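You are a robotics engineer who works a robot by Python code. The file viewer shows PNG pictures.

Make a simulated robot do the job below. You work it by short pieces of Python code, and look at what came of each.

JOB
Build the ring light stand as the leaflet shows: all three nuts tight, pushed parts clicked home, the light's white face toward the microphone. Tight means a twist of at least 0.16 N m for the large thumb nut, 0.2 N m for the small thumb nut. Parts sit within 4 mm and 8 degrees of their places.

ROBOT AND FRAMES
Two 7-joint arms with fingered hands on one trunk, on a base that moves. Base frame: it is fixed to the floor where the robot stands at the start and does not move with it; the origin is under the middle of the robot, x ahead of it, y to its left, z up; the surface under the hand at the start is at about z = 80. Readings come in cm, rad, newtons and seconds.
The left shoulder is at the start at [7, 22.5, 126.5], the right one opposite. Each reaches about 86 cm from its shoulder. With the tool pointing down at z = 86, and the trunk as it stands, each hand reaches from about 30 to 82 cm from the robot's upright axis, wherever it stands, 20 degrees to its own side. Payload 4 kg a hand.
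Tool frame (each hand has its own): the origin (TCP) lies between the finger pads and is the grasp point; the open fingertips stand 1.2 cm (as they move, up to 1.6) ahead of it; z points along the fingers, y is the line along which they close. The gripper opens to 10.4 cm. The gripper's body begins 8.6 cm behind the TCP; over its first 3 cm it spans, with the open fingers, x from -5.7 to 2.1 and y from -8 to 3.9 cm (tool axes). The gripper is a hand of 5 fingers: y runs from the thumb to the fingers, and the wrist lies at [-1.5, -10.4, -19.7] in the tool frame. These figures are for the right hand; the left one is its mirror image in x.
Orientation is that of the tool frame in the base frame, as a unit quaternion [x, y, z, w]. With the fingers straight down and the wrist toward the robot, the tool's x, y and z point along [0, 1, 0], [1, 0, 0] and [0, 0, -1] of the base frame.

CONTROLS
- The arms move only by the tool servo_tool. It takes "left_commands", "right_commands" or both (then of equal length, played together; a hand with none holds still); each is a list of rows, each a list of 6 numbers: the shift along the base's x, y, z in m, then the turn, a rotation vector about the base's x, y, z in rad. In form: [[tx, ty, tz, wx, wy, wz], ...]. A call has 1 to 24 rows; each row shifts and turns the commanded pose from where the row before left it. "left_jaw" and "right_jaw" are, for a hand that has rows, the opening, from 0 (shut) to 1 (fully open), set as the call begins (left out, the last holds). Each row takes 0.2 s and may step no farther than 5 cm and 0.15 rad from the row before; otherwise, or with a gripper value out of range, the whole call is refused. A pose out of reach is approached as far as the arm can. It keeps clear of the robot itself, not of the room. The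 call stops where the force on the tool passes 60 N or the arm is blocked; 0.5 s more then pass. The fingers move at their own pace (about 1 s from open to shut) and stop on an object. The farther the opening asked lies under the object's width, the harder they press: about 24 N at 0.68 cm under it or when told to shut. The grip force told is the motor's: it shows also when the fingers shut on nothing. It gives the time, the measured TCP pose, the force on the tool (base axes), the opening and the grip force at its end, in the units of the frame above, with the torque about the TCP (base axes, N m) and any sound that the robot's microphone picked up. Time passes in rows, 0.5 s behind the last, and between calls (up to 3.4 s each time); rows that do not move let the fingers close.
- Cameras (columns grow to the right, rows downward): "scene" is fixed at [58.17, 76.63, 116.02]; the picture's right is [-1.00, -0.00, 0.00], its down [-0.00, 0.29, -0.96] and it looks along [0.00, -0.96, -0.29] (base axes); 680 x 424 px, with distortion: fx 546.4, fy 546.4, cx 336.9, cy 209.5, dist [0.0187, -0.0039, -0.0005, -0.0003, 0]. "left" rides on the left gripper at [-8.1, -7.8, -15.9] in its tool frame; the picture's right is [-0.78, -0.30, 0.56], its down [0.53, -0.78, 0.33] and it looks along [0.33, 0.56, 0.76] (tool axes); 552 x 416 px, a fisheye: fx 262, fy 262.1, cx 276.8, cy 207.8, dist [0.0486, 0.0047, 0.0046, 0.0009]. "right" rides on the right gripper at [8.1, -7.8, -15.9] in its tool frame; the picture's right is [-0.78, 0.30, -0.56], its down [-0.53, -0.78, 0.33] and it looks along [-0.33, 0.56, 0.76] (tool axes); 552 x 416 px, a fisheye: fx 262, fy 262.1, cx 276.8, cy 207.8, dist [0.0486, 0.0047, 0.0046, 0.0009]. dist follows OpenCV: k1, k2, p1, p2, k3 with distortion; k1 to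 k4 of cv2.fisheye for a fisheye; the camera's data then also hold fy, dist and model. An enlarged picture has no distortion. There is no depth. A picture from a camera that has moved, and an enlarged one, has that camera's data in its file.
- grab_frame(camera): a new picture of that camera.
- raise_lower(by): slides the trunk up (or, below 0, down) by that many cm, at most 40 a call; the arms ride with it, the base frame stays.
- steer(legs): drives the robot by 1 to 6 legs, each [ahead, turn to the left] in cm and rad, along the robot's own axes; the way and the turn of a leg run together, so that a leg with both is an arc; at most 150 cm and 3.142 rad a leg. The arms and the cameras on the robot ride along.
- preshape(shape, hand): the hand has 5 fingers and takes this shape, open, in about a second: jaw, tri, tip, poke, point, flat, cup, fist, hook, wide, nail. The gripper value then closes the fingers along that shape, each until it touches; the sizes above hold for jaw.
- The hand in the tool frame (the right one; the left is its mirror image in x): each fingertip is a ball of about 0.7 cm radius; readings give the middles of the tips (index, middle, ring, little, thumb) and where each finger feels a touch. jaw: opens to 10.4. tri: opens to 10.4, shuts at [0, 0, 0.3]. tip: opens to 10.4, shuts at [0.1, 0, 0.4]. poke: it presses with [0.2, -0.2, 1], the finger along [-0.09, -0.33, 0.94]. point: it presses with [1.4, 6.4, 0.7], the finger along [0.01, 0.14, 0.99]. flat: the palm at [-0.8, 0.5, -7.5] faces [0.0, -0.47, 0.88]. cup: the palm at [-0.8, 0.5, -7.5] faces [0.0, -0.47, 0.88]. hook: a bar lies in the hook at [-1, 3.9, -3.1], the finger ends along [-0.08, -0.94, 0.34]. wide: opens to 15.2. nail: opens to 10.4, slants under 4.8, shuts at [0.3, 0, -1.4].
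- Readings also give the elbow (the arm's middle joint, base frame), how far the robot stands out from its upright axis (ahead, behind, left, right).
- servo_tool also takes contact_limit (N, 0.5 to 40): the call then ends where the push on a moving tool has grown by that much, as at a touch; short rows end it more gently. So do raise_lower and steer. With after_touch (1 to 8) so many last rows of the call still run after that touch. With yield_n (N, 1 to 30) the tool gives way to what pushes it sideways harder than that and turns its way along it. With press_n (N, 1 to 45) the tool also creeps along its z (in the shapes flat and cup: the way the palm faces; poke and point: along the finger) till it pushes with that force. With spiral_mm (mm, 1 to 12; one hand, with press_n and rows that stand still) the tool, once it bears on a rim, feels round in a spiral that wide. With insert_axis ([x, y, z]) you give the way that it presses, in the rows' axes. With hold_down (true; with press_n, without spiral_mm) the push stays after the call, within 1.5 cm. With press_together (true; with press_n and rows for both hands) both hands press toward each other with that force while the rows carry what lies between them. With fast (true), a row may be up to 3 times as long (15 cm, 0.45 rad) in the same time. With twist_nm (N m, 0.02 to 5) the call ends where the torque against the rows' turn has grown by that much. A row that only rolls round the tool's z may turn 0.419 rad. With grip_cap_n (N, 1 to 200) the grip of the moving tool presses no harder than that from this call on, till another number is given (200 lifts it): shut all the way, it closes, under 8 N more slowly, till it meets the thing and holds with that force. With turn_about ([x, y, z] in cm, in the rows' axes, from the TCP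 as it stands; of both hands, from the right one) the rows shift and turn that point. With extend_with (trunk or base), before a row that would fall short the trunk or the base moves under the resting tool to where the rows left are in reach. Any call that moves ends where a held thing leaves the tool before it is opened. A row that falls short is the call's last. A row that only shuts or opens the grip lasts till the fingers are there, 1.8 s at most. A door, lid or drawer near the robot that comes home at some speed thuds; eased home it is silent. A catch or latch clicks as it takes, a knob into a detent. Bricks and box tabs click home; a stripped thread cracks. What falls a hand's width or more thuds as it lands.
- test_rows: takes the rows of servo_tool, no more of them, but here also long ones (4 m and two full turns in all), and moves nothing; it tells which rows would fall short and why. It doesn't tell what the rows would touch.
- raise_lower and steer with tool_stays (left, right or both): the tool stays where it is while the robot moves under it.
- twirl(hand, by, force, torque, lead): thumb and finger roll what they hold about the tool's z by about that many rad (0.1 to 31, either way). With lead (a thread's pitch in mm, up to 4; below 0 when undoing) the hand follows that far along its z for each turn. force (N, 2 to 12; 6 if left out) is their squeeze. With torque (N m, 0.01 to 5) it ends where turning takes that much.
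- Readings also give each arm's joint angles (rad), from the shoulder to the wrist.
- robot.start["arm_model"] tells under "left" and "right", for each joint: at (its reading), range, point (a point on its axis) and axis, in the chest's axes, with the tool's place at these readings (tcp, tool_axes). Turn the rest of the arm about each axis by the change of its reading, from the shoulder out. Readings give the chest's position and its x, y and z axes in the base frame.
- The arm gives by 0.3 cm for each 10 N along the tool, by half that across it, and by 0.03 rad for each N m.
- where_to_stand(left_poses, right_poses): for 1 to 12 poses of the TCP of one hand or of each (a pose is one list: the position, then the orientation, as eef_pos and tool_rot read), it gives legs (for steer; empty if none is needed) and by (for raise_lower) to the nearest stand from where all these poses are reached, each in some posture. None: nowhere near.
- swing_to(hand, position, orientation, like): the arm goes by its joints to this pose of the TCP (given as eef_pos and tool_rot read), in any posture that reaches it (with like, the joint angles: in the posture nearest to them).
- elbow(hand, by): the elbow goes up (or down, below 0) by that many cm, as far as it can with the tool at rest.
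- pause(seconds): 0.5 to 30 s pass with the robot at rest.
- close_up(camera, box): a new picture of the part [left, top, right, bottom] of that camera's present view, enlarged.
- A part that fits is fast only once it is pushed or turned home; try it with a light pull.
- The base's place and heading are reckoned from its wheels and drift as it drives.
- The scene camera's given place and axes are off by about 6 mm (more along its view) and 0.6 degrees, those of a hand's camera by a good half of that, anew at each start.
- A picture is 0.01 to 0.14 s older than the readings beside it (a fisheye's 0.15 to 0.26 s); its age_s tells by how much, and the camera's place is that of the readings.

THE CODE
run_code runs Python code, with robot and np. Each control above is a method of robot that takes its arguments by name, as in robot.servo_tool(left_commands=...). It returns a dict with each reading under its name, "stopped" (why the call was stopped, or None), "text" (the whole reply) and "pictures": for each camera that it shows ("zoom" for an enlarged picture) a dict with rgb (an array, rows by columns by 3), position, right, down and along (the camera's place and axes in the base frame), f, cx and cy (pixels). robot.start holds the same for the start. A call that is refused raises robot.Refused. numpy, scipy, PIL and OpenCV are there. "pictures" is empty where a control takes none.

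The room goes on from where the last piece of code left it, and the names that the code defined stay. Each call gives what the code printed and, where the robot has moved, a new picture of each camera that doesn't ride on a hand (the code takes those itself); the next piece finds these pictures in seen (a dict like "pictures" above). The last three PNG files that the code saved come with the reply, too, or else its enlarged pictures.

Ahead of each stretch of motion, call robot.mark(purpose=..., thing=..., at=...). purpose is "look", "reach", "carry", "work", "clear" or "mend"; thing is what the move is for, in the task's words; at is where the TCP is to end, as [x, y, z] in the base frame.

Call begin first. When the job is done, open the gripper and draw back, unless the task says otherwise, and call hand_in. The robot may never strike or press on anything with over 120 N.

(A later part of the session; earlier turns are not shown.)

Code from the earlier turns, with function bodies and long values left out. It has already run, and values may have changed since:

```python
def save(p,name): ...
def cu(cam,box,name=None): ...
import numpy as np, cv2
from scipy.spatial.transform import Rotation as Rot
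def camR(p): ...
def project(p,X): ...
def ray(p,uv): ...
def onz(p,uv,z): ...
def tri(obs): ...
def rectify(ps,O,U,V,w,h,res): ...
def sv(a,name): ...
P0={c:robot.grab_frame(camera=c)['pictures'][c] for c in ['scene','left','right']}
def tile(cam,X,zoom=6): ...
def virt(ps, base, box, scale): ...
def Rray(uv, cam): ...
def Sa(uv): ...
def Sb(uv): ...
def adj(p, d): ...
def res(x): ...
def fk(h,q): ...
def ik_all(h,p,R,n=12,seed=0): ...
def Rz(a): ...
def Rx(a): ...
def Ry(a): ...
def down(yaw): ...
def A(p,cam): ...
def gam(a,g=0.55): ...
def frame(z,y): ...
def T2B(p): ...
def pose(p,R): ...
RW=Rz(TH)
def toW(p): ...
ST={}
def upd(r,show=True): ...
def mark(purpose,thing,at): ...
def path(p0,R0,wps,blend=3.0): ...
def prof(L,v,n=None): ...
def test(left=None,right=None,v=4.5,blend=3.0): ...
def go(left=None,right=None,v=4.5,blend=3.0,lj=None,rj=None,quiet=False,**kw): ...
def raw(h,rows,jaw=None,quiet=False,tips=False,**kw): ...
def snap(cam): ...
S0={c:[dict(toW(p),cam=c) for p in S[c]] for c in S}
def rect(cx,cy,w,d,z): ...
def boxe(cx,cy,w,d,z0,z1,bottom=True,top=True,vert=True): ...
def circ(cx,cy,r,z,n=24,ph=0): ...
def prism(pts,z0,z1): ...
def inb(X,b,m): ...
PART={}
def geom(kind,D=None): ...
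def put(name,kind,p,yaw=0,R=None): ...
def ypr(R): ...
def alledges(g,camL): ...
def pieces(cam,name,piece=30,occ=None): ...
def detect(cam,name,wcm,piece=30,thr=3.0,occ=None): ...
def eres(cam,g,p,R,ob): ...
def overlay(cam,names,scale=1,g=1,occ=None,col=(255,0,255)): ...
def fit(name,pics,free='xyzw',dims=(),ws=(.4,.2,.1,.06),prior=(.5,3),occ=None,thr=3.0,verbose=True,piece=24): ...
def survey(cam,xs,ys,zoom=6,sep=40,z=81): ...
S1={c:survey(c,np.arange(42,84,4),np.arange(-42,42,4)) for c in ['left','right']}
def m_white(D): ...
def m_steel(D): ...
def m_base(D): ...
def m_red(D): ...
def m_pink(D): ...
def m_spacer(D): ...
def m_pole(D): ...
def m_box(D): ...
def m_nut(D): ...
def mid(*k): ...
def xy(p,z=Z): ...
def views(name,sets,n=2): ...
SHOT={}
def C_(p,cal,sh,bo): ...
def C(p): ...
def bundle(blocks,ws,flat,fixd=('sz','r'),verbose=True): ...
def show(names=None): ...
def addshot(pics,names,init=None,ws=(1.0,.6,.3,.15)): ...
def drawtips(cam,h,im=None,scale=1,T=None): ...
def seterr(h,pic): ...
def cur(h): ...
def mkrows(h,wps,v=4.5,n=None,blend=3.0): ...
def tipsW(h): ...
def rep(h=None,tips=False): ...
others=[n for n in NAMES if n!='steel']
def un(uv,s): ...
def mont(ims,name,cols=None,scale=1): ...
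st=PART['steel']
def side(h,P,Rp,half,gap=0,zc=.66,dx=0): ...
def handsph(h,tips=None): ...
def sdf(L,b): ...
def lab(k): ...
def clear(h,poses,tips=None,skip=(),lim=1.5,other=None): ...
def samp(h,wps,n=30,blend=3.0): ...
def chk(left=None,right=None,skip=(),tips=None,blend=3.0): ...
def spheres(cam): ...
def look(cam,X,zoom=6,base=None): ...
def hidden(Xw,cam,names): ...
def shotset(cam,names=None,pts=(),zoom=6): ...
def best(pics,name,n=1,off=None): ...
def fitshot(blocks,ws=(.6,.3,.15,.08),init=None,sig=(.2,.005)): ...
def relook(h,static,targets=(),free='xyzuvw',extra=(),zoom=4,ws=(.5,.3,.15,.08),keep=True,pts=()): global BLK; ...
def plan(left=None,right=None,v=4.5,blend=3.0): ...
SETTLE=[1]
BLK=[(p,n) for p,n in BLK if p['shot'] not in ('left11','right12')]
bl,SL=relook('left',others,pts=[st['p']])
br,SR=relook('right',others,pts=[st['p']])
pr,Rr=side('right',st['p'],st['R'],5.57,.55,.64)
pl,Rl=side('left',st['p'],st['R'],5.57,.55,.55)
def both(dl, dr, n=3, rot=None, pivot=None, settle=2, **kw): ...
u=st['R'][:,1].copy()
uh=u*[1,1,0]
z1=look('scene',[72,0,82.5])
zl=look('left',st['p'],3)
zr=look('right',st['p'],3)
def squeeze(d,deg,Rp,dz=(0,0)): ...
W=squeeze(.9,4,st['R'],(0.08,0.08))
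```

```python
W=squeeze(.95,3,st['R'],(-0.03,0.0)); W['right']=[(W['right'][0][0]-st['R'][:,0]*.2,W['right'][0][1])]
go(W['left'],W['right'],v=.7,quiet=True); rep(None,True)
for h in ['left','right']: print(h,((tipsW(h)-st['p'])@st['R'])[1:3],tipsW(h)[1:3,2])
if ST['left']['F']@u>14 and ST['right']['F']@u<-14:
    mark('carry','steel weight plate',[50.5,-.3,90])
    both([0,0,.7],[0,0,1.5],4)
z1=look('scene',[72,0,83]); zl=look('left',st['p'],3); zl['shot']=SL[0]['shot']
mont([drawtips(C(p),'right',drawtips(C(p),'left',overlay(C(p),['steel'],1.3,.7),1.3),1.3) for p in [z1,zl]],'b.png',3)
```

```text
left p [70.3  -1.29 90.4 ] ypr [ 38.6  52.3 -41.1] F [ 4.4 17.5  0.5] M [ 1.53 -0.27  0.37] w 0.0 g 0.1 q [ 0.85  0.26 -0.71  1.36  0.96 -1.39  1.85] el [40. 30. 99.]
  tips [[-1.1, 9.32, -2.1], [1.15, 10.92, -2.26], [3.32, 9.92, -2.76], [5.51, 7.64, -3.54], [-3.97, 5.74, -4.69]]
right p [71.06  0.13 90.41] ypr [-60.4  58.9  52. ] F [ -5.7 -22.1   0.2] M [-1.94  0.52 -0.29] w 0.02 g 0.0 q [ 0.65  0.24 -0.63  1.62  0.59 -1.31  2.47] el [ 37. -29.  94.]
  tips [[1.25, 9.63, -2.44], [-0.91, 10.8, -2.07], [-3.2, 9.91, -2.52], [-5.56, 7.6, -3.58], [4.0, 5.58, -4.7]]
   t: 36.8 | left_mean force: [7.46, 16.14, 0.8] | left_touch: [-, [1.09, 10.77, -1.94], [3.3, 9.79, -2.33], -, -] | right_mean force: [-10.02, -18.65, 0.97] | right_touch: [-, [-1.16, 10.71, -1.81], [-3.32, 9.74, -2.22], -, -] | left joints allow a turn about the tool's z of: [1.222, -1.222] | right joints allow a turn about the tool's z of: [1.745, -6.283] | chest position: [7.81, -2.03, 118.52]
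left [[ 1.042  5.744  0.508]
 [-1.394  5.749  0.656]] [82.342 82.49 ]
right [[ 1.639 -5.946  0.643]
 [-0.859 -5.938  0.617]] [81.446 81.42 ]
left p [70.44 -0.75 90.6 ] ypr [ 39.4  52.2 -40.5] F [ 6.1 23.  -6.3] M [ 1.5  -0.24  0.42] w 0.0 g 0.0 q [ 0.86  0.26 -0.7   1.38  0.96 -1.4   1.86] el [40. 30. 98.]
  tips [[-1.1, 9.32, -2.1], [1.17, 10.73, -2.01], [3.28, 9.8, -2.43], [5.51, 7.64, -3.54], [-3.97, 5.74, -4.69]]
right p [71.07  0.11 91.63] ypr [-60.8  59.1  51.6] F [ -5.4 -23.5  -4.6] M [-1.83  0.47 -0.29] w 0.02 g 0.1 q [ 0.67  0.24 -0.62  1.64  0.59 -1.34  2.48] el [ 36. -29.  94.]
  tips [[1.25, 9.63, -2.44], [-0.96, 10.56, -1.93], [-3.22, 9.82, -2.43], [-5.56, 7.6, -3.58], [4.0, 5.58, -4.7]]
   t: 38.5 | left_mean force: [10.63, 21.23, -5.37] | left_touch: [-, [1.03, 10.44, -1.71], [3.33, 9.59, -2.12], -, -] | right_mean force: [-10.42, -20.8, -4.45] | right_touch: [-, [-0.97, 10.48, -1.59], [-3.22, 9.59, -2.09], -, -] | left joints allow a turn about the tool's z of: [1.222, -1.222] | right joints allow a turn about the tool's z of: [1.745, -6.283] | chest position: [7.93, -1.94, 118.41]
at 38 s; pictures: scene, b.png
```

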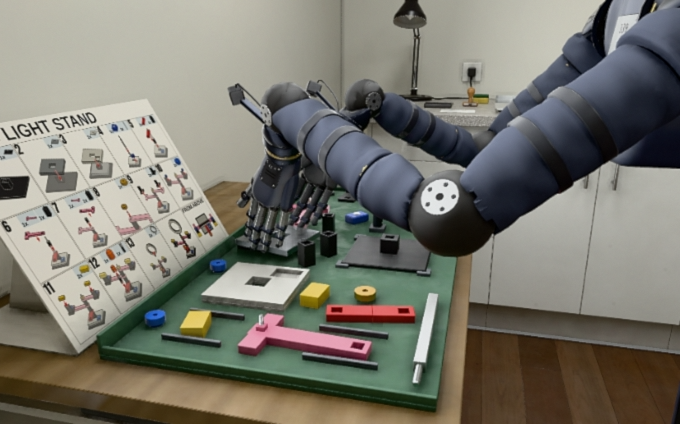

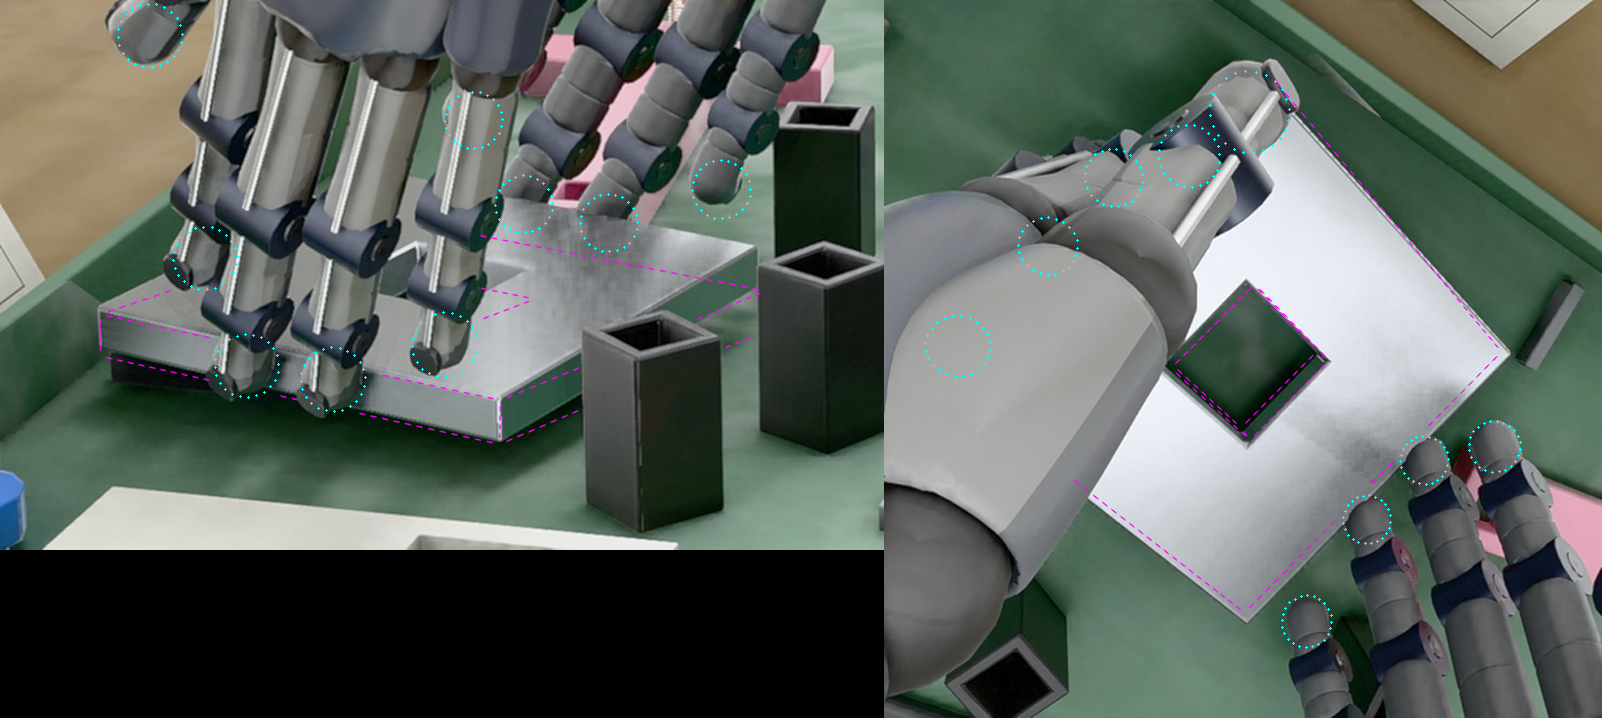

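```python
put('steel','steel',[72.1,0.1,81.95],R=Rz(-15.2)@Rx(-.5))
bl,SL=relook('left',others,pts=[st['p']]); br,SR=relook('right',others,pts=[st['p']])
fit('steel',[z1,SL[0],SR[0]],'xyzuvw',ws=(.4,.2,.1,.08),prior=(1,5)); st=PART['steel']
OFF={'left':np.array([-.65,-1.57,.6]),'right':np.array([-.19,1.47,.85])}
def carry2(name,wps,v=3.0,blend=2.5,dry=False,**kw):
    pt=PART[name]; f,L=path(pt['p'],pt['R'],wps,blend); ts=prof(L,v); rows={}; ps={}
    for h in ['left','right']:
        p0,R0=cur(h); c=(p0+OFF[h]-pt['p'])@pt['R']; p,R=f(0); rows[h]=[]; ps[h]=[]
        for t in ts:
            p2,R2=f(t); rows[h].append([float(x) for x in np.r_[RW@(p2+R2@c-p-R@c)/100,RW@Rot.from_matrix(R2@R.T).as_rotvec()]]); p,R=p2,R2
            Q=R@pt['R'].T; ps[h].append((p+Q@(p0-pt['p']),Q@R0))
        rows[h]+=[[0.]*6]*2
    if dry:
        for h in rows: clear(h,ps[h],skip=[name],other=ps['left' if h=='right' else 'right'])
        print(len(rows['left']),robot.test_rows(left_commands=rows['left'],right_commands=rows['right'])['text']); return
    r=upd(robot.servo_tool(left_commands=rows['left'],right_commands=rows['right'],**kw))
    Q=R@pt['R'].T
    if not r['stopped']:
        for h in OFF: OFF[h]=Q@OFF[h]
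        pt['p'],pt['R']=p,R
    rep(None,True)
bs=PART['base']; wp=[(st['p']+[0,0,4.8],Rz(-13)),(bs['p']+[3,0,5.9],bs['R']),(bs['p']+[0,0,4.8],bs['R'])]
carry2('steel',wp,v=2.2,dry=True)
```

```text
left15 [ 0.084 -0.581  0.029] [ 3.8  0.2 -3.8] n 163 med 0.36
err left [ 0.05 -0.5  -0.  ] [ 3.8  0.2 -3.8]
right16 [-0.066  0.046 -0.214] [ 1.  -0.8 -0.9] n 165 med 0.63
err right [-0.04  0.06 -0.2 ] [ 1.  -0.8 -0.9]
steel [72.144  0.214 82.072] ypr [-14.13  -0.98  -0.22] {} n [40, 70, 22] med [0.47, 0.77, 1.26] sd [0.005 0.011 0.009 0.002 0.002 0.001]
clear left {}
clear right {'sp3': (1.46, 'little6', 0)}
16 every row is in reach
left fingertips at the last pose, as now bent (base frame): [[53.7, -10.1, 88.5], [52.4, -9.2, 86.5], [50.1, -8.5, 86.5], [47.2, -7.7, 87.9], [54.8, -9.7, 93.7]]
right fingertips at the last pose, as now bent (base frame): [[52.1, -17.2, 88.8], [50.6, -16.5, 86.9], [48.3, -15.9, 86.9], [45.2, -15.5, 88.2], [52.5, -18.5, 94.0]]
at 38 s; pictures: scene, 483_zoom.png, 484_zoom.png, 485_zoom.png
```

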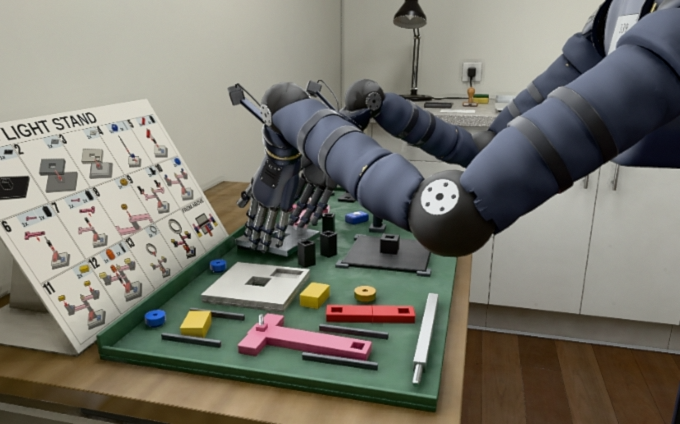

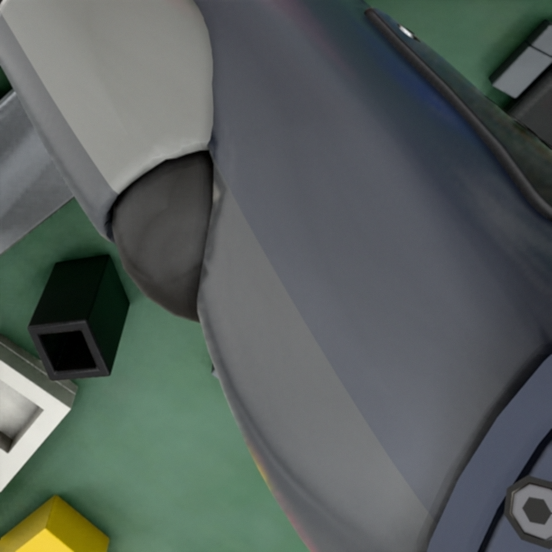

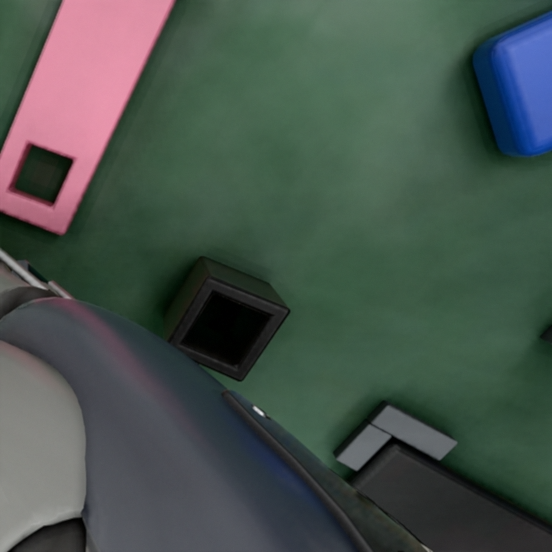

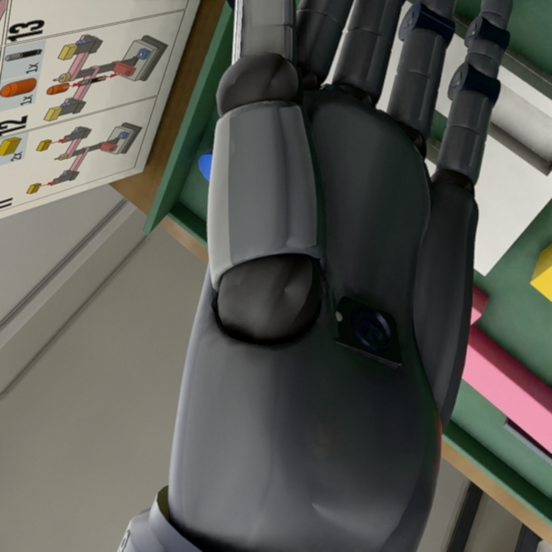

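```python
carry2('steel',wp,v=2.2)
z1=look('scene',bs['p']+[0,0,3.5],5)
bl,SL=relook('left',others,pts=[st['p']]); br,SR=relook('right',others,pts=[st['p']])
fit('steel',[z1,SL[0],SR[0]],'xyzuvw',ws=(.6,.4,.2,.1,.08),prior=(1,5)); show(['base'])
mont([overlay(C(p),['steel','base'],1,.6) for p in [z1,SL[0],SR[0]]],'b.png',3)
```

```text
left p [50.77 -2.37 94.35] ypr [ 54.5  51.9 -39. ] F [-0.1 26.5 -5.1] M [1.71 0.09 0.43] w 0.0 g 0.1 q [ 0.58  0.38 -0.8   2.26  0.68 -1.73  2.62] el [33. 34. 94.]
  tips [[-1.08, 9.35, -2.1], [1.12, 10.67, -2.11], [3.28, 9.8, -2.43], [5.51, 7.64, -3.54], [-3.97, 5.74, -4.69]]
right p [51.03 -0.71 95.56] ypr [-47.5  59.6  51. ] F [ -0.9 -26.3  -3.7] M [-2.11  0.02 -0.3 ] w 0.02 g 0.0 q [ 0.41  0.46 -0.6   2.33  0.74 -1.59  2.56] el [ 29. -36.  91.]
  tips [[1.25, 9.63, -2.44], [-0.96, 10.56, -1.93], [-3.23, 9.72, -2.38], [-5.56, 7.6, -3.58], [4.0, 5.58, -4.7]]
   t: 41.8 | left_mean force: [5.62, 25.51, -5.56] | left_touch: [-, [1.1, 10.53, -1.65], [3.33, 9.57, -2.13], -, -] | right_mean force: [-5.82, -25.43, -3.88] | right_touch: [-, [-0.93, 10.5, -1.52], [-3.14, 9.63, -2.07], -, -] | left joints allow a turn about the tool's z of: [6.283, -0.698] | right joints allow a turn about the tool's z of: [0.873, -6.283] | chest position: [7.95, -1.81, 118.47]
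left17 [0.027 0.055 0.172] [-3.5  3.9 -7.3] n 277 med 0.65
err left [-0.1   0.02  0.21] [-3.5  3.9 -7.3]
right18 [-0.237 -0.199 -0.175] [-2.7 -0.4 -1.5] n 221 med 0.34
err right [-0.21 -0.24 -0.21] [-2.7 -0.4 -1.5]
steel [51.885 -0.65  85.556] ypr [-1.12 -0.32  1.25] {} n [26, 45, 41] med [0.77, 1.0, 0.64] sd [0.007 0.008 0.013 0.003 0.003 0.003]
base [51.87 -0.69 80.83] [-0.3  0.  -0. ]
at 42 s; pictures: scene, b.png
```

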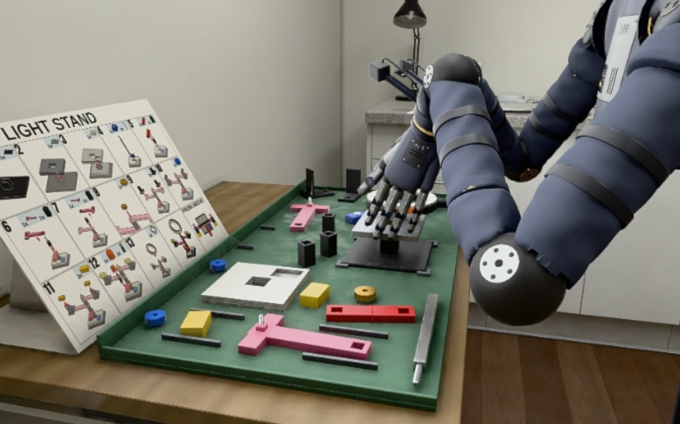

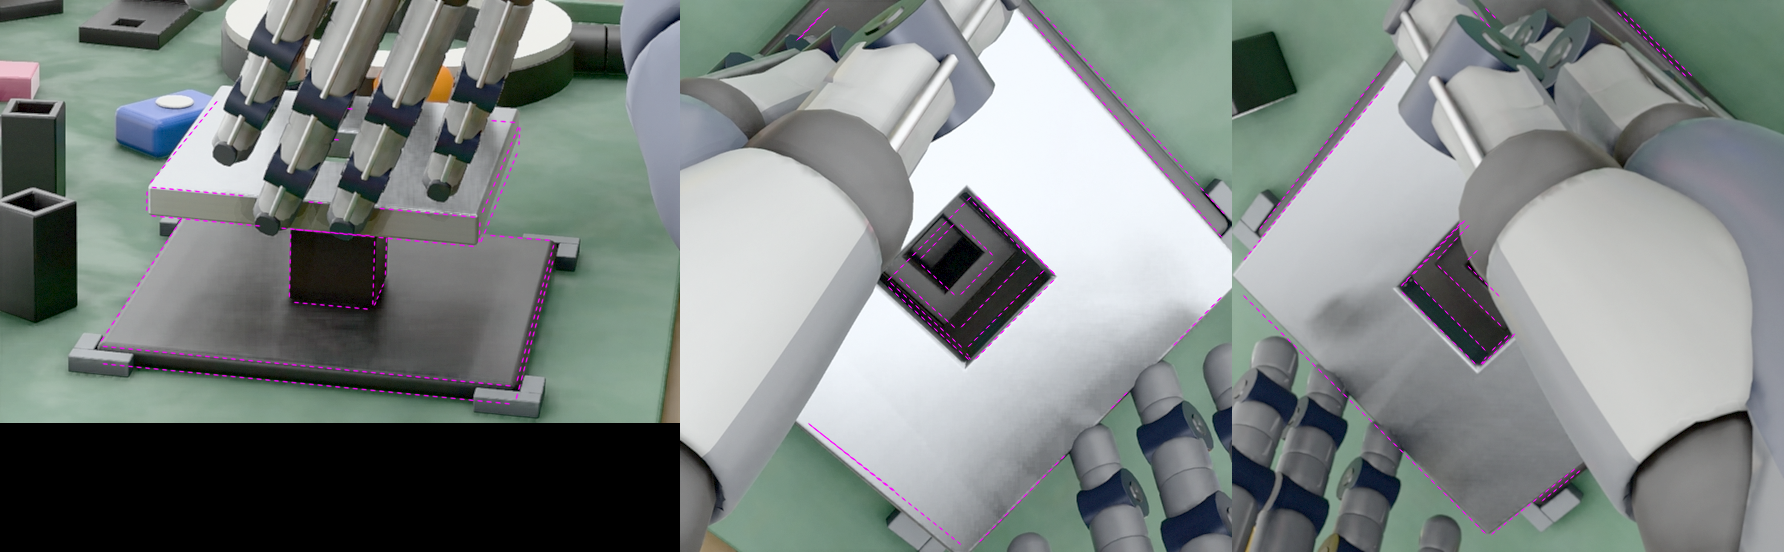

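```python
lib10='''
def score(blocks,w=.06):
    t=0
    for p,n in blocks:
        c=C(p); o=detect(c,n,w,30,3.0,p.get('occ',[n]))
        if len(o): r=eres(c,geom(PART[n]['kind']),PART[n]['p'],PART[n]['R'],o)/o[:,4]; t+=(o[:,4]*np.exp(-r*r/4)).sum()
    return t
LAST={}
def fitshot_m(blocks,ws=(.35,.2,.1,.07)):
    import io,contextlib
    s=blocks[0][0]['shot']; h=blocks[0][0]['cam']; res=[]
    inits=[np.zeros(6),np.array([0,-.35,-.1,0,0,0])]+([LAST[h]] if h in LAST else [])
    for i in inits:
        with contextlib.redirect_stdout(io.StringIO()): fitshot(blocks,ws,i)
        res.append((score(blocks),SHOT[s].copy()))
    res.sort(key=lambda r:-r[0]); SHOT[s]=res[0][1]; LAST[h]=SHOT[s].copy()
    print(s,[round(r[0]) for r in res],SHOT[s][:3].round(2),(SHOT[s][3:]*1000).round(1))
def relook(h,static,targets=(),free='xyzuvw',extra=(),zoom=4,ws=(.5,.3,.15,.08),keep=True,pts=()):
    global BLK
    b,pics=shotset(h,list(targets)+list(static),pts=pts,zoom=zoom)
    for p in pics: p['occ']=list(PART)
    bl=[(p,n) for n in static for p in best(pics,n,1)]
    fitshot_m(bl); seterr(h,b)
    if keep: BLK+=bl
    for n in targets: fit(n,best(pics,n,2)+list(extra),free,ws=ws,prior=(1,5))
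    return b,pics
def nopic(): sv(np.zeros((4,4,3),np.uint8),'n.png')
'''
open('/workdir/lib10.py','w').write(lib10); exec(lib10)
BLK=[(p,n) for p,n in BLK if p['shot'] not in ('left15','right16','left17','right18')]
LAST={'left':SHOT['left15'],'right':SHOT['right18']}
bl,SL=relook('left',others,pts=[st['p']],keep=False); br,SR=relook('right',others,pts=[st['p']],keep=False)
zl=look('left',bs['p']+[0,0,4],8); zl['shot']=SL[0]['shot']; zr=look('right',bs['p']+[0,0,4],8); zr['shot']=SR[0]['shot']
fit('steel',[z1,SL[0],SR[0]],'xyzuvw',ws=(.4,.2,.1,.08),prior=(1,5)); show(['base'])
mont([overlay(C(p),['steel','base'],1,.6) for p in [z1,SL[0],SR[0],zl,zr]],'b.png',3)
```

```text
left19 [304, 304, 182] [-0.02 -0.56 -0.03] [ 2.8 -0.4 -2.9]
err left [-0.04 -0.5  -0.06] [ 2.8 -0.4 -2.9]
right20 [184, 184, 73] [-0.24 -0.2  -0.18] [-2.8 -0.6 -1.5]
err right [-0.22 -0.24 -0.21] [-2.8 -0.6 -1.5]
steel [51.871 -0.773 85.759] ypr [-1.35  0.01 -1.23] {} n [39, 66, 34] med [0.58, 0.56, 0.44] sd [0.004 0.006 0.009 0.002 0.002 0.002]
base [51.87 -0.69 80.83] [-0.3  0.  -0. ]
at 42 s; pictures: b.png
```

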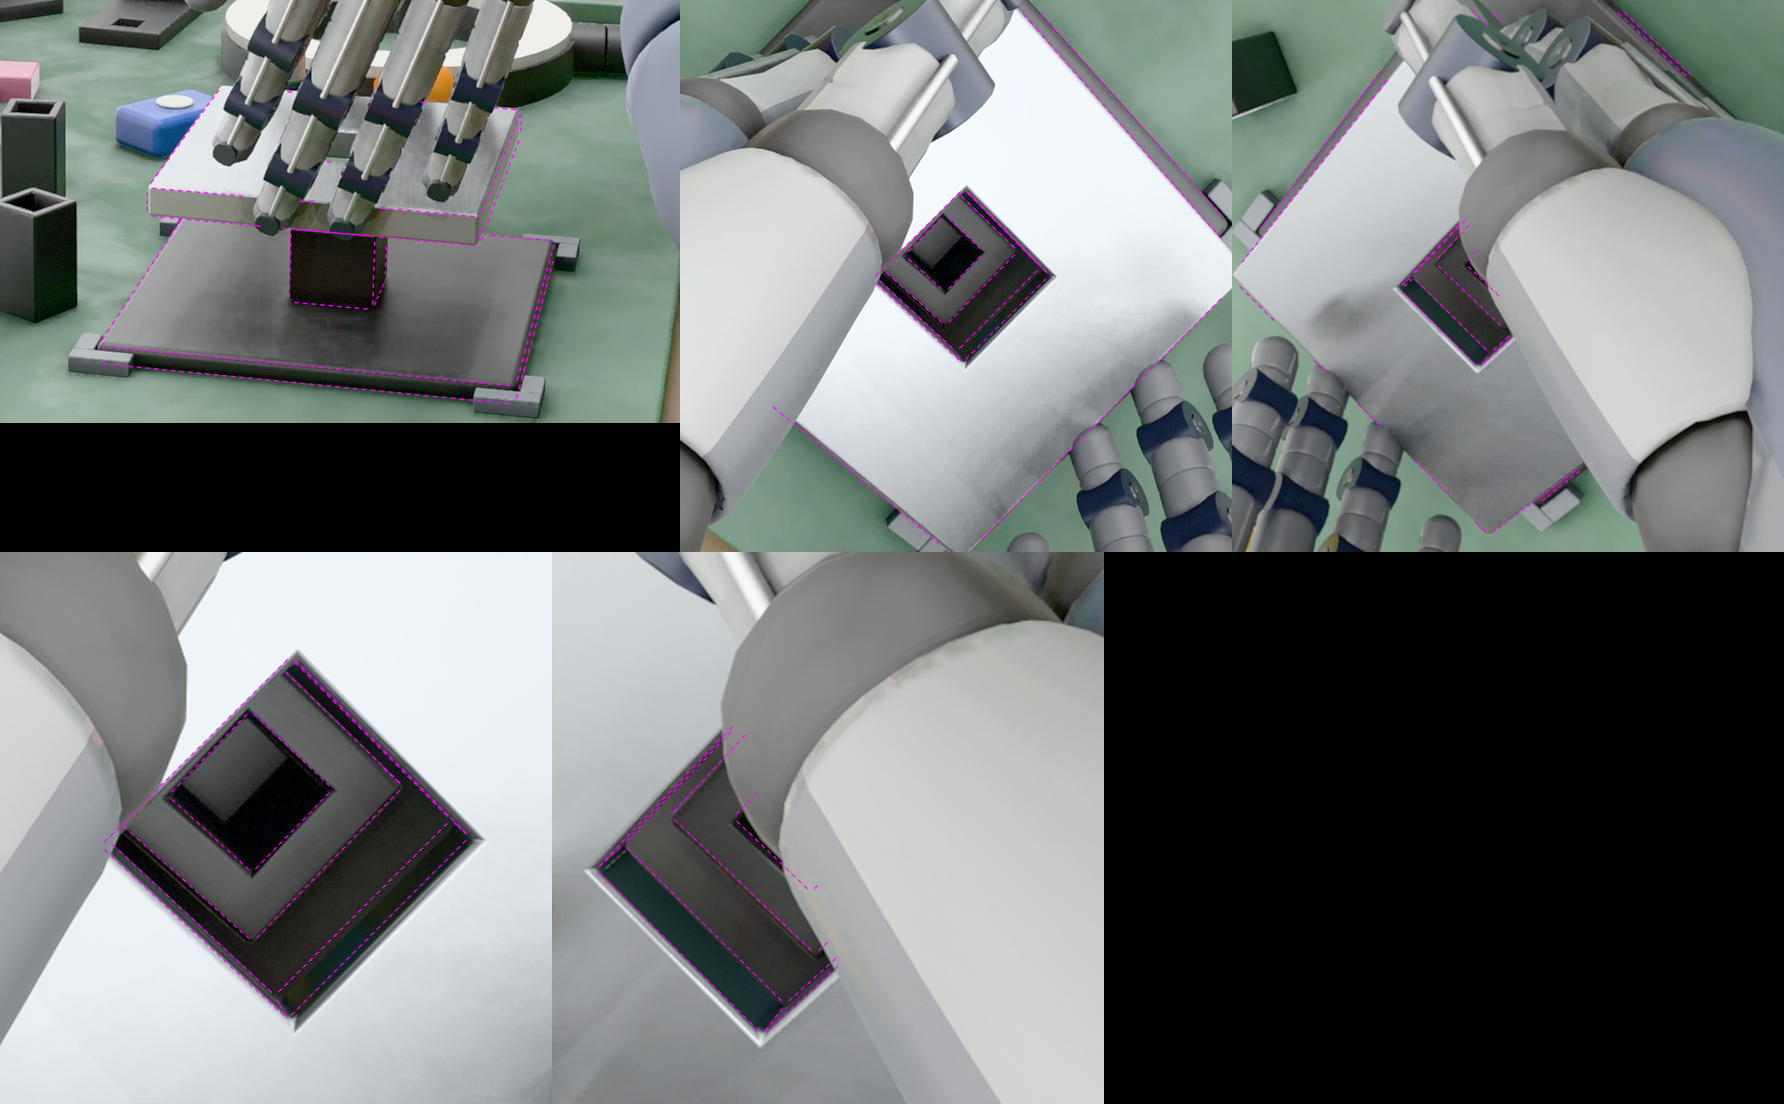

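```python
carry2('steel',[(bs['p']+[0,0,4.1],bs['R']),(bs['p']+[0,0,.45],bs['R'])],v=.8,blend=.3,contact_limit=6)
z1=look('scene',bs['p']+[0,0,2],6); zl=look('left',bs['p']+[0,0,2],5); zl['shot']=SL[0]['shot']
mont([overlay(C(p),['steel','base'],1,.6) for p in [z1,zl]],'b.png',3)
```

```text
left p [50.62 -2.21 92.75] ypr [ 57.4  50.  -37.2] F [0.6 2.9 0.1] M [ 0.26 -0.04  0.07] w 0.0 g 0.1 q [ 0.57  0.37 -0.84  2.24  0.62 -1.74  2.63] el [33. 33. 93.]
  tips [[-1.08, 9.35, -2.1], [0.79, 8.62, -0.2], [3.07, 8.19, -1.04], [5.51, 7.64, -3.54], [-3.97, 5.74, -4.69]]
right p [50.7  -1.04 93.77] ypr [-46.4  59.9  51.4] F [-0.7  0.3 -0.4] M [-0.02 -0.    0.01] w 0.02 g 0.1 q [ 0.36  0.48 -0.59  2.31  0.74 -1.52  2.52] el [ 28. -36.  91.]
  tips [[1.25, 9.63, -2.44], [-1.21, 9.54, -0.94], [-3.31, 8.98, -1.65], [-5.56, 7.6, -3.58], [4.0, 5.58, -4.7]]
   t: 43.6 | left_touch: [-, [0.92, 8.51, 0.18], -, -, -] | left joints allow a turn about the tool's z of: [6.283, -0.698] | right joints allow a turn about the tool's z of: [0.873, -6.283] | chest position: [7.77, -1.76, 118.43] | stopped in row 4 (left hand): the force on the tool changed by as much as was asked; the commanded pose now lies on the row's line, as far along as the tool got
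at 44 s; pictures: scene, b.png
```

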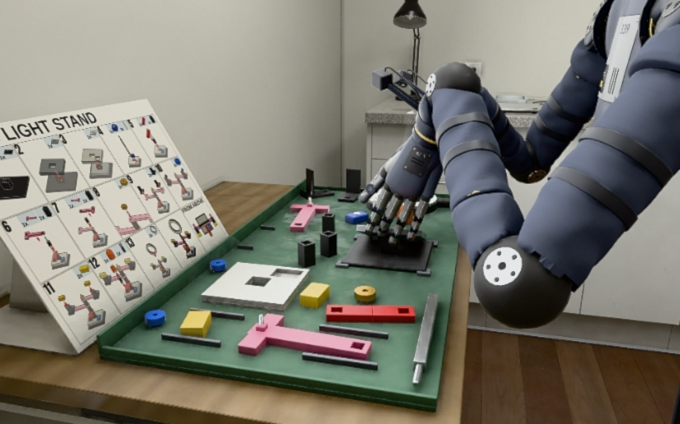

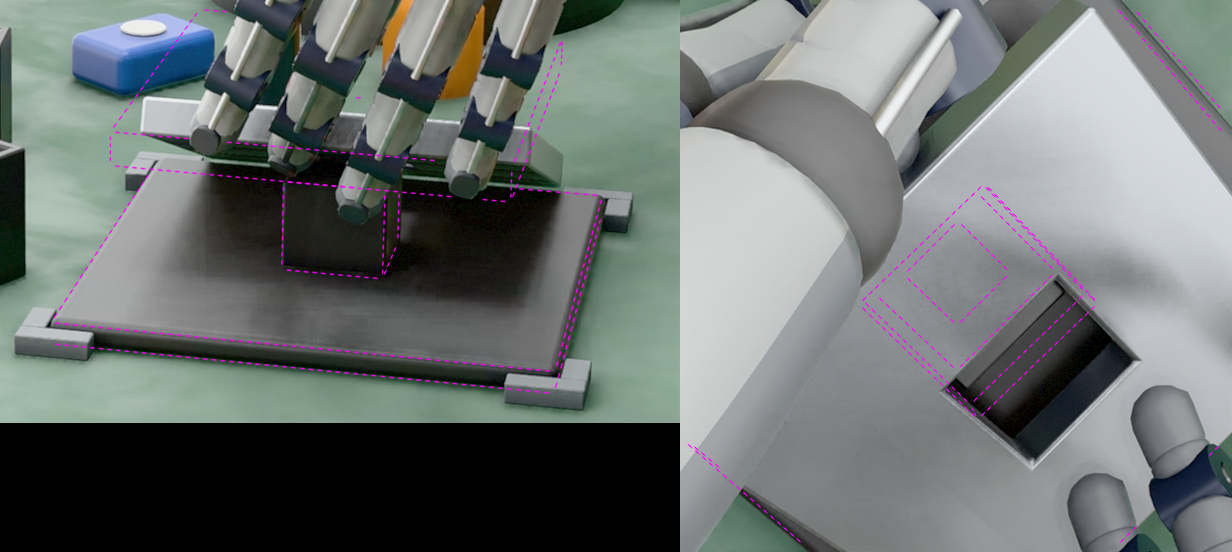

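```python
upd(robot.pause(seconds=0.5)); rep(None,True)
z1=look('scene',bs['p']+[0,-3,2],4)
bl,SL=relook('left',others,pts=[bs['p']+[0,-3,3]],keep=False,zoom=3); br,SR=relook('right',others,pts=[bs['p']+[0,-3,3]],keep=False,zoom=3)
mont([overlay(C(p),['base'],1,.6,occ=['base']) for p in [z1,SL[0],SR[0]]]+[bl,br],'b.png',3)
```

```text
left p [50.54 -2.5  92.57] ypr [ 56.5  50.8 -37.9] F [ 0.4  0.4 -0.6] M [-0.03  0.    0.01] w 0.0 g 0.1 q [ 0.56  0.37 -0.83  2.24  0.62 -1.72  2.62] el [33. 33. 92.]
  tips [[-1.08, 9.35, -2.1], [1.08, 9.8, -1.12], [3.27, 9.7, -2.32], [5.51, 7.64, -3.54], [-3.97, 5.74, -4.69]]
right p [50.6  -1.27 93.81] ypr [-45.8  60.1  52.1] F [0.1 0.6 0. ] M [0.   0.   0.03] w 0.02 g 0.1 q [ 0.36  0.48 -0.59  2.31  0.74 -1.51  2.52] el [ 27. -37.  91.]
  tips [[1.25, 9.63, -2.44], [-1.12, 10.63, -1.84], [-3.24, 9.78, -2.35], [-5.56, 7.6, -3.58], [4.0, 5.58, -4.7]]
   t: 44.3 | left_mean force: [-0.08, -0.07, 0.33] | right_mean force: [0.31, -0.13, 0.03] | chest position: [7.96, -1.8, 118.37]
left21 [252, 252, 162] [ 0.08 -0.52  0.01] [ 2.7  1.6 -2.3]
err left [ 0.04 -0.47 -0.01] [ 2.7  1.6 -2.3]
right22 [139, 139, 72] [-0.1  -0.25 -0.12] [-2.2 -1.2  0.2]
err right [-0.08 -0.28 -0.14] [-2.2 -1.2  0.2]
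at 44 s; pictures: scene, b.png
```

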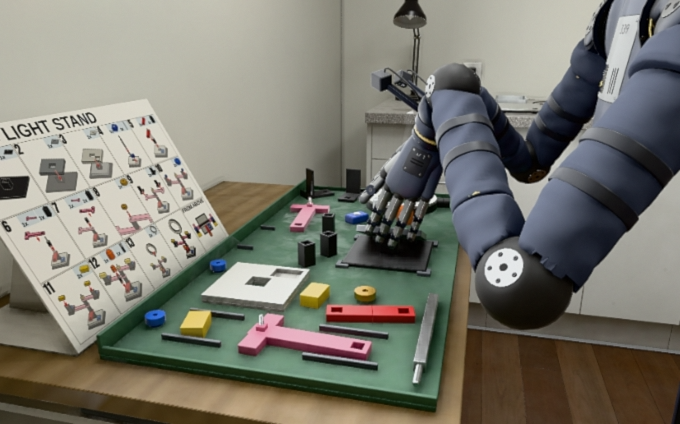

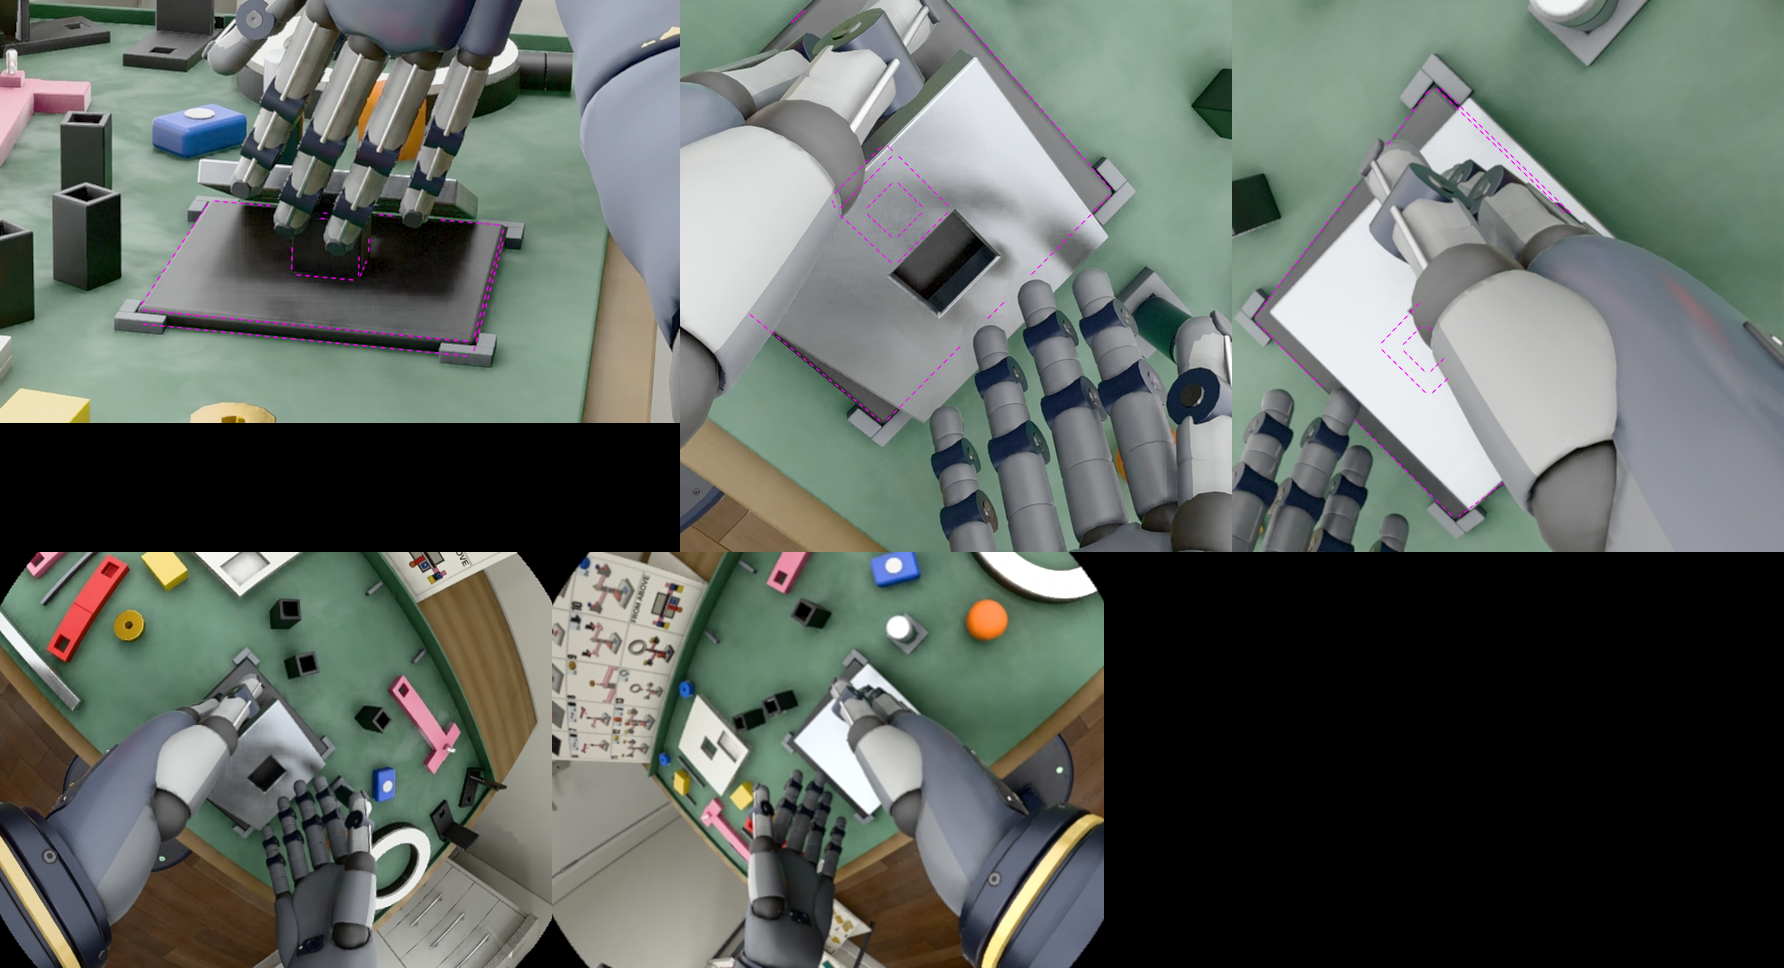

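```python
put('steel','steel',[51.7,-3.4,83.1],R=Rz(-1)@Rx(23)); st=PART['steel']
# start from picked corners in the left picture and the scene
P1=tri([(C(SL[0]),(975-680,57)),(C(z1),(200,160))]); print(P1)
d=tri([(C(SL[0]),(1108-680,237)),(C(SR[0]),(1461-1232,98))]); print(d)
e2=P1[0]-d[0]; print(np.linalg.norm(e2)); e2/=np.linalg.norm(e2); e1=np.array([1,0,0.]); e1-=e2*(e1@e2); e1/=np.linalg.norm(e1); Rp=np.c_[e1,e2,np.cross(e1,e2)]
put('steel','steel',(P1[0]+d[0])/2-e1*5.57-Rp[:,2]*1.03,R=Rp); st=PART['steel']
fit('steel',[z1,SL[0],SR[0]],'xyzuvw',ws=(.5,.3,.15,.08),prior=(1,5))
print([ (st['p']+st['R']@[i*5.57,j*5.57,0]).round(2) for i in (-1,1) for j in (-1,1)])
for h in ['left','right']: print(h,((tipsW(h)-st['p'])@st['R'])[1:3],tipsW(h)[1:3])
mont([overlay(C(p),['steel'],1,.6,occ=['steel']) for p in [z1,SL[0],SR[0]]],'b.png',3)
```

```text
(array([57.231,  1.605, 86.641]), [0.006, 0.006])
(array([57.214, -8.309, 82.822]), [0.119, 0.119])
10.624175909980739
steel [51.719 -3.023 83.55 ] ypr [-0.59 -0.49 23.09] {} n [11, 54, 22] med [0.36, 0.47, 0.07] sd [0.007 0.008 0.012 0.003 0.003 0.002]
[array([46.12, -8.09, 81.32]), array([46.18,  2.16, 85.69]), array([57.25, -8.2 , 81.41]), array([57.32,  2.04, 85.78])]
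left [[ 1.058  6.805 -1.16 ]
 [-1.215  7.692 -1.701]] [[52.833  3.681 85.16 ]
 [50.572  4.732 84.991]]
right [[ 1.381 -2.935  2.575]
 [-0.957 -2.969  2.676]] [[53.051 -6.747 84.779]
 [50.712 -6.793 84.839]]
at 44 s; pictures: b.png
```

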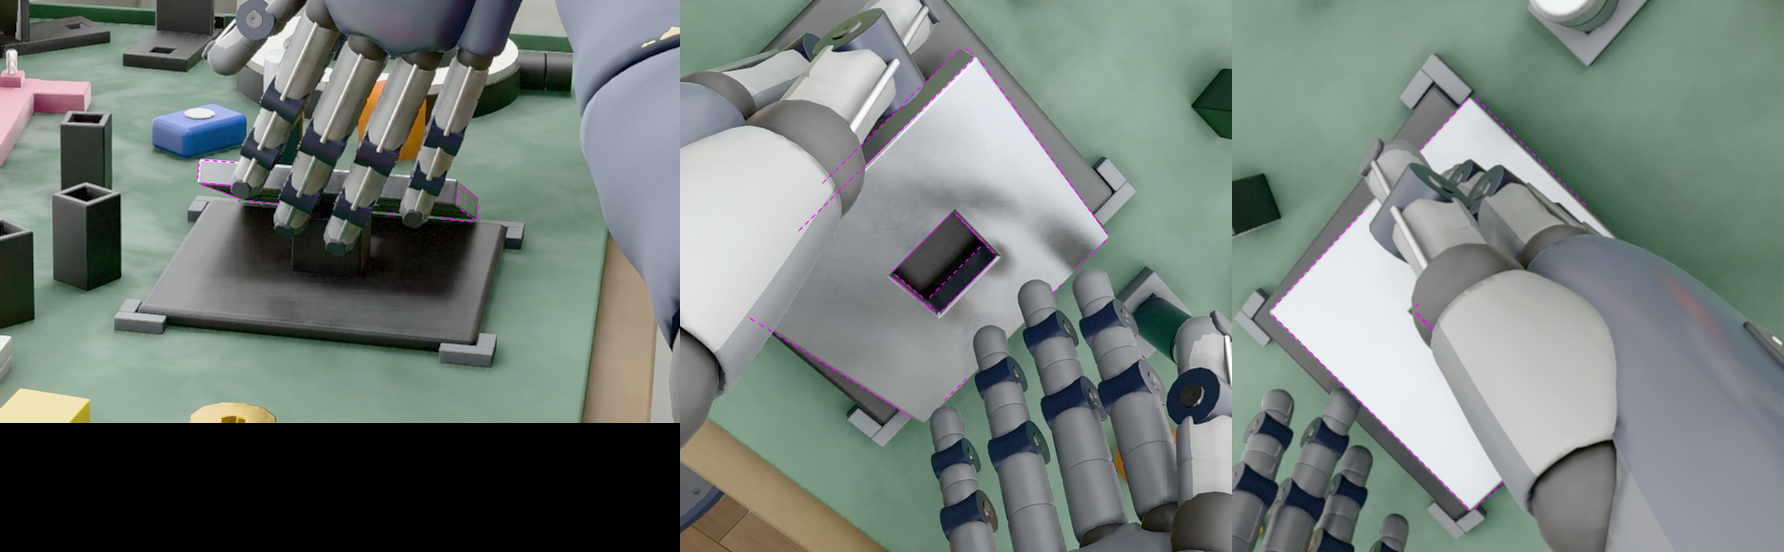

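```python
def S0pix(uv): return Sa(uv)
Ps=dict(toW(P0['scene']),cam='scene'); Cs=C(Ps)
b1r=[p for p in S1['right']]; 
def orth(uv,pics,cal_old=None):
    return uv
# rough positions from the scene mosaic at known heights
for n,uv,z in [('stand_fl_bottom',(986,433),80.83),('stand_fr_bottom',(1073,441),80.83),('foam_bottom_near',(1202,393),80.83),('remote_btn',(914,323),82.6),('ring_near_bottom',(1185,340),80.83),('h1_a',(799,251),80.83),('h1_b',(893,260),80.83),('h1_c',(951,208),80.83),('h2_a',(779,215),80.83),('h2_b',(620,237),80.83),('h2_c',(574,212),80.83),('stem_end',(1473,262),82)]:
    print(n,onz(Cs,Sa(uv),z).round(2))
ims=[]
for X in [[55.8,-13.5,84],[51.5,-19.5,82],[61.5,-18.5,82]]:
    for s in [S0['scene'],S1['right']]:
        p=min(s,key=lambda p:np.abs(project(C(p),X)/p['rgb'].shape[1::-1]-.5).max()); c=C(p); im=gam(p['rgb'],.7).copy(); u=project(c,X); cv2.circle(im,tuple(int(v) for v in u),3,(255,0,255),-1); ims.append(im)
mont(ims[0::2]+ims[1::2],'a.png',3,.9)
```

```text
stand_fl_bottom [ 57.74 -11.81  80.83]
stand_fr_bottom [ 54.83 -11.71  80.83]
foam_bottom_near [ 51.4  -17.58  80.83]
remote_btn [ 61.43 -17.53  82.6 ]
ring_near_bottom [ 52.78 -23.34  80.83]
h1_a [ 69.02 -31.18  80.83]
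h1_b [ 65.17 -30.82  80.83]
h1_c [ 64.53 -38.77  80.83]
h2_a [ 71.12 -36.08  80.83]
h2_b [ 76.44 -31.44  80.83]
h2_c [ 79.37 -34.56  80.83]
stem_end [ 43.21 -31.73  82.  ]
at 44 s; pictures: a.png
```

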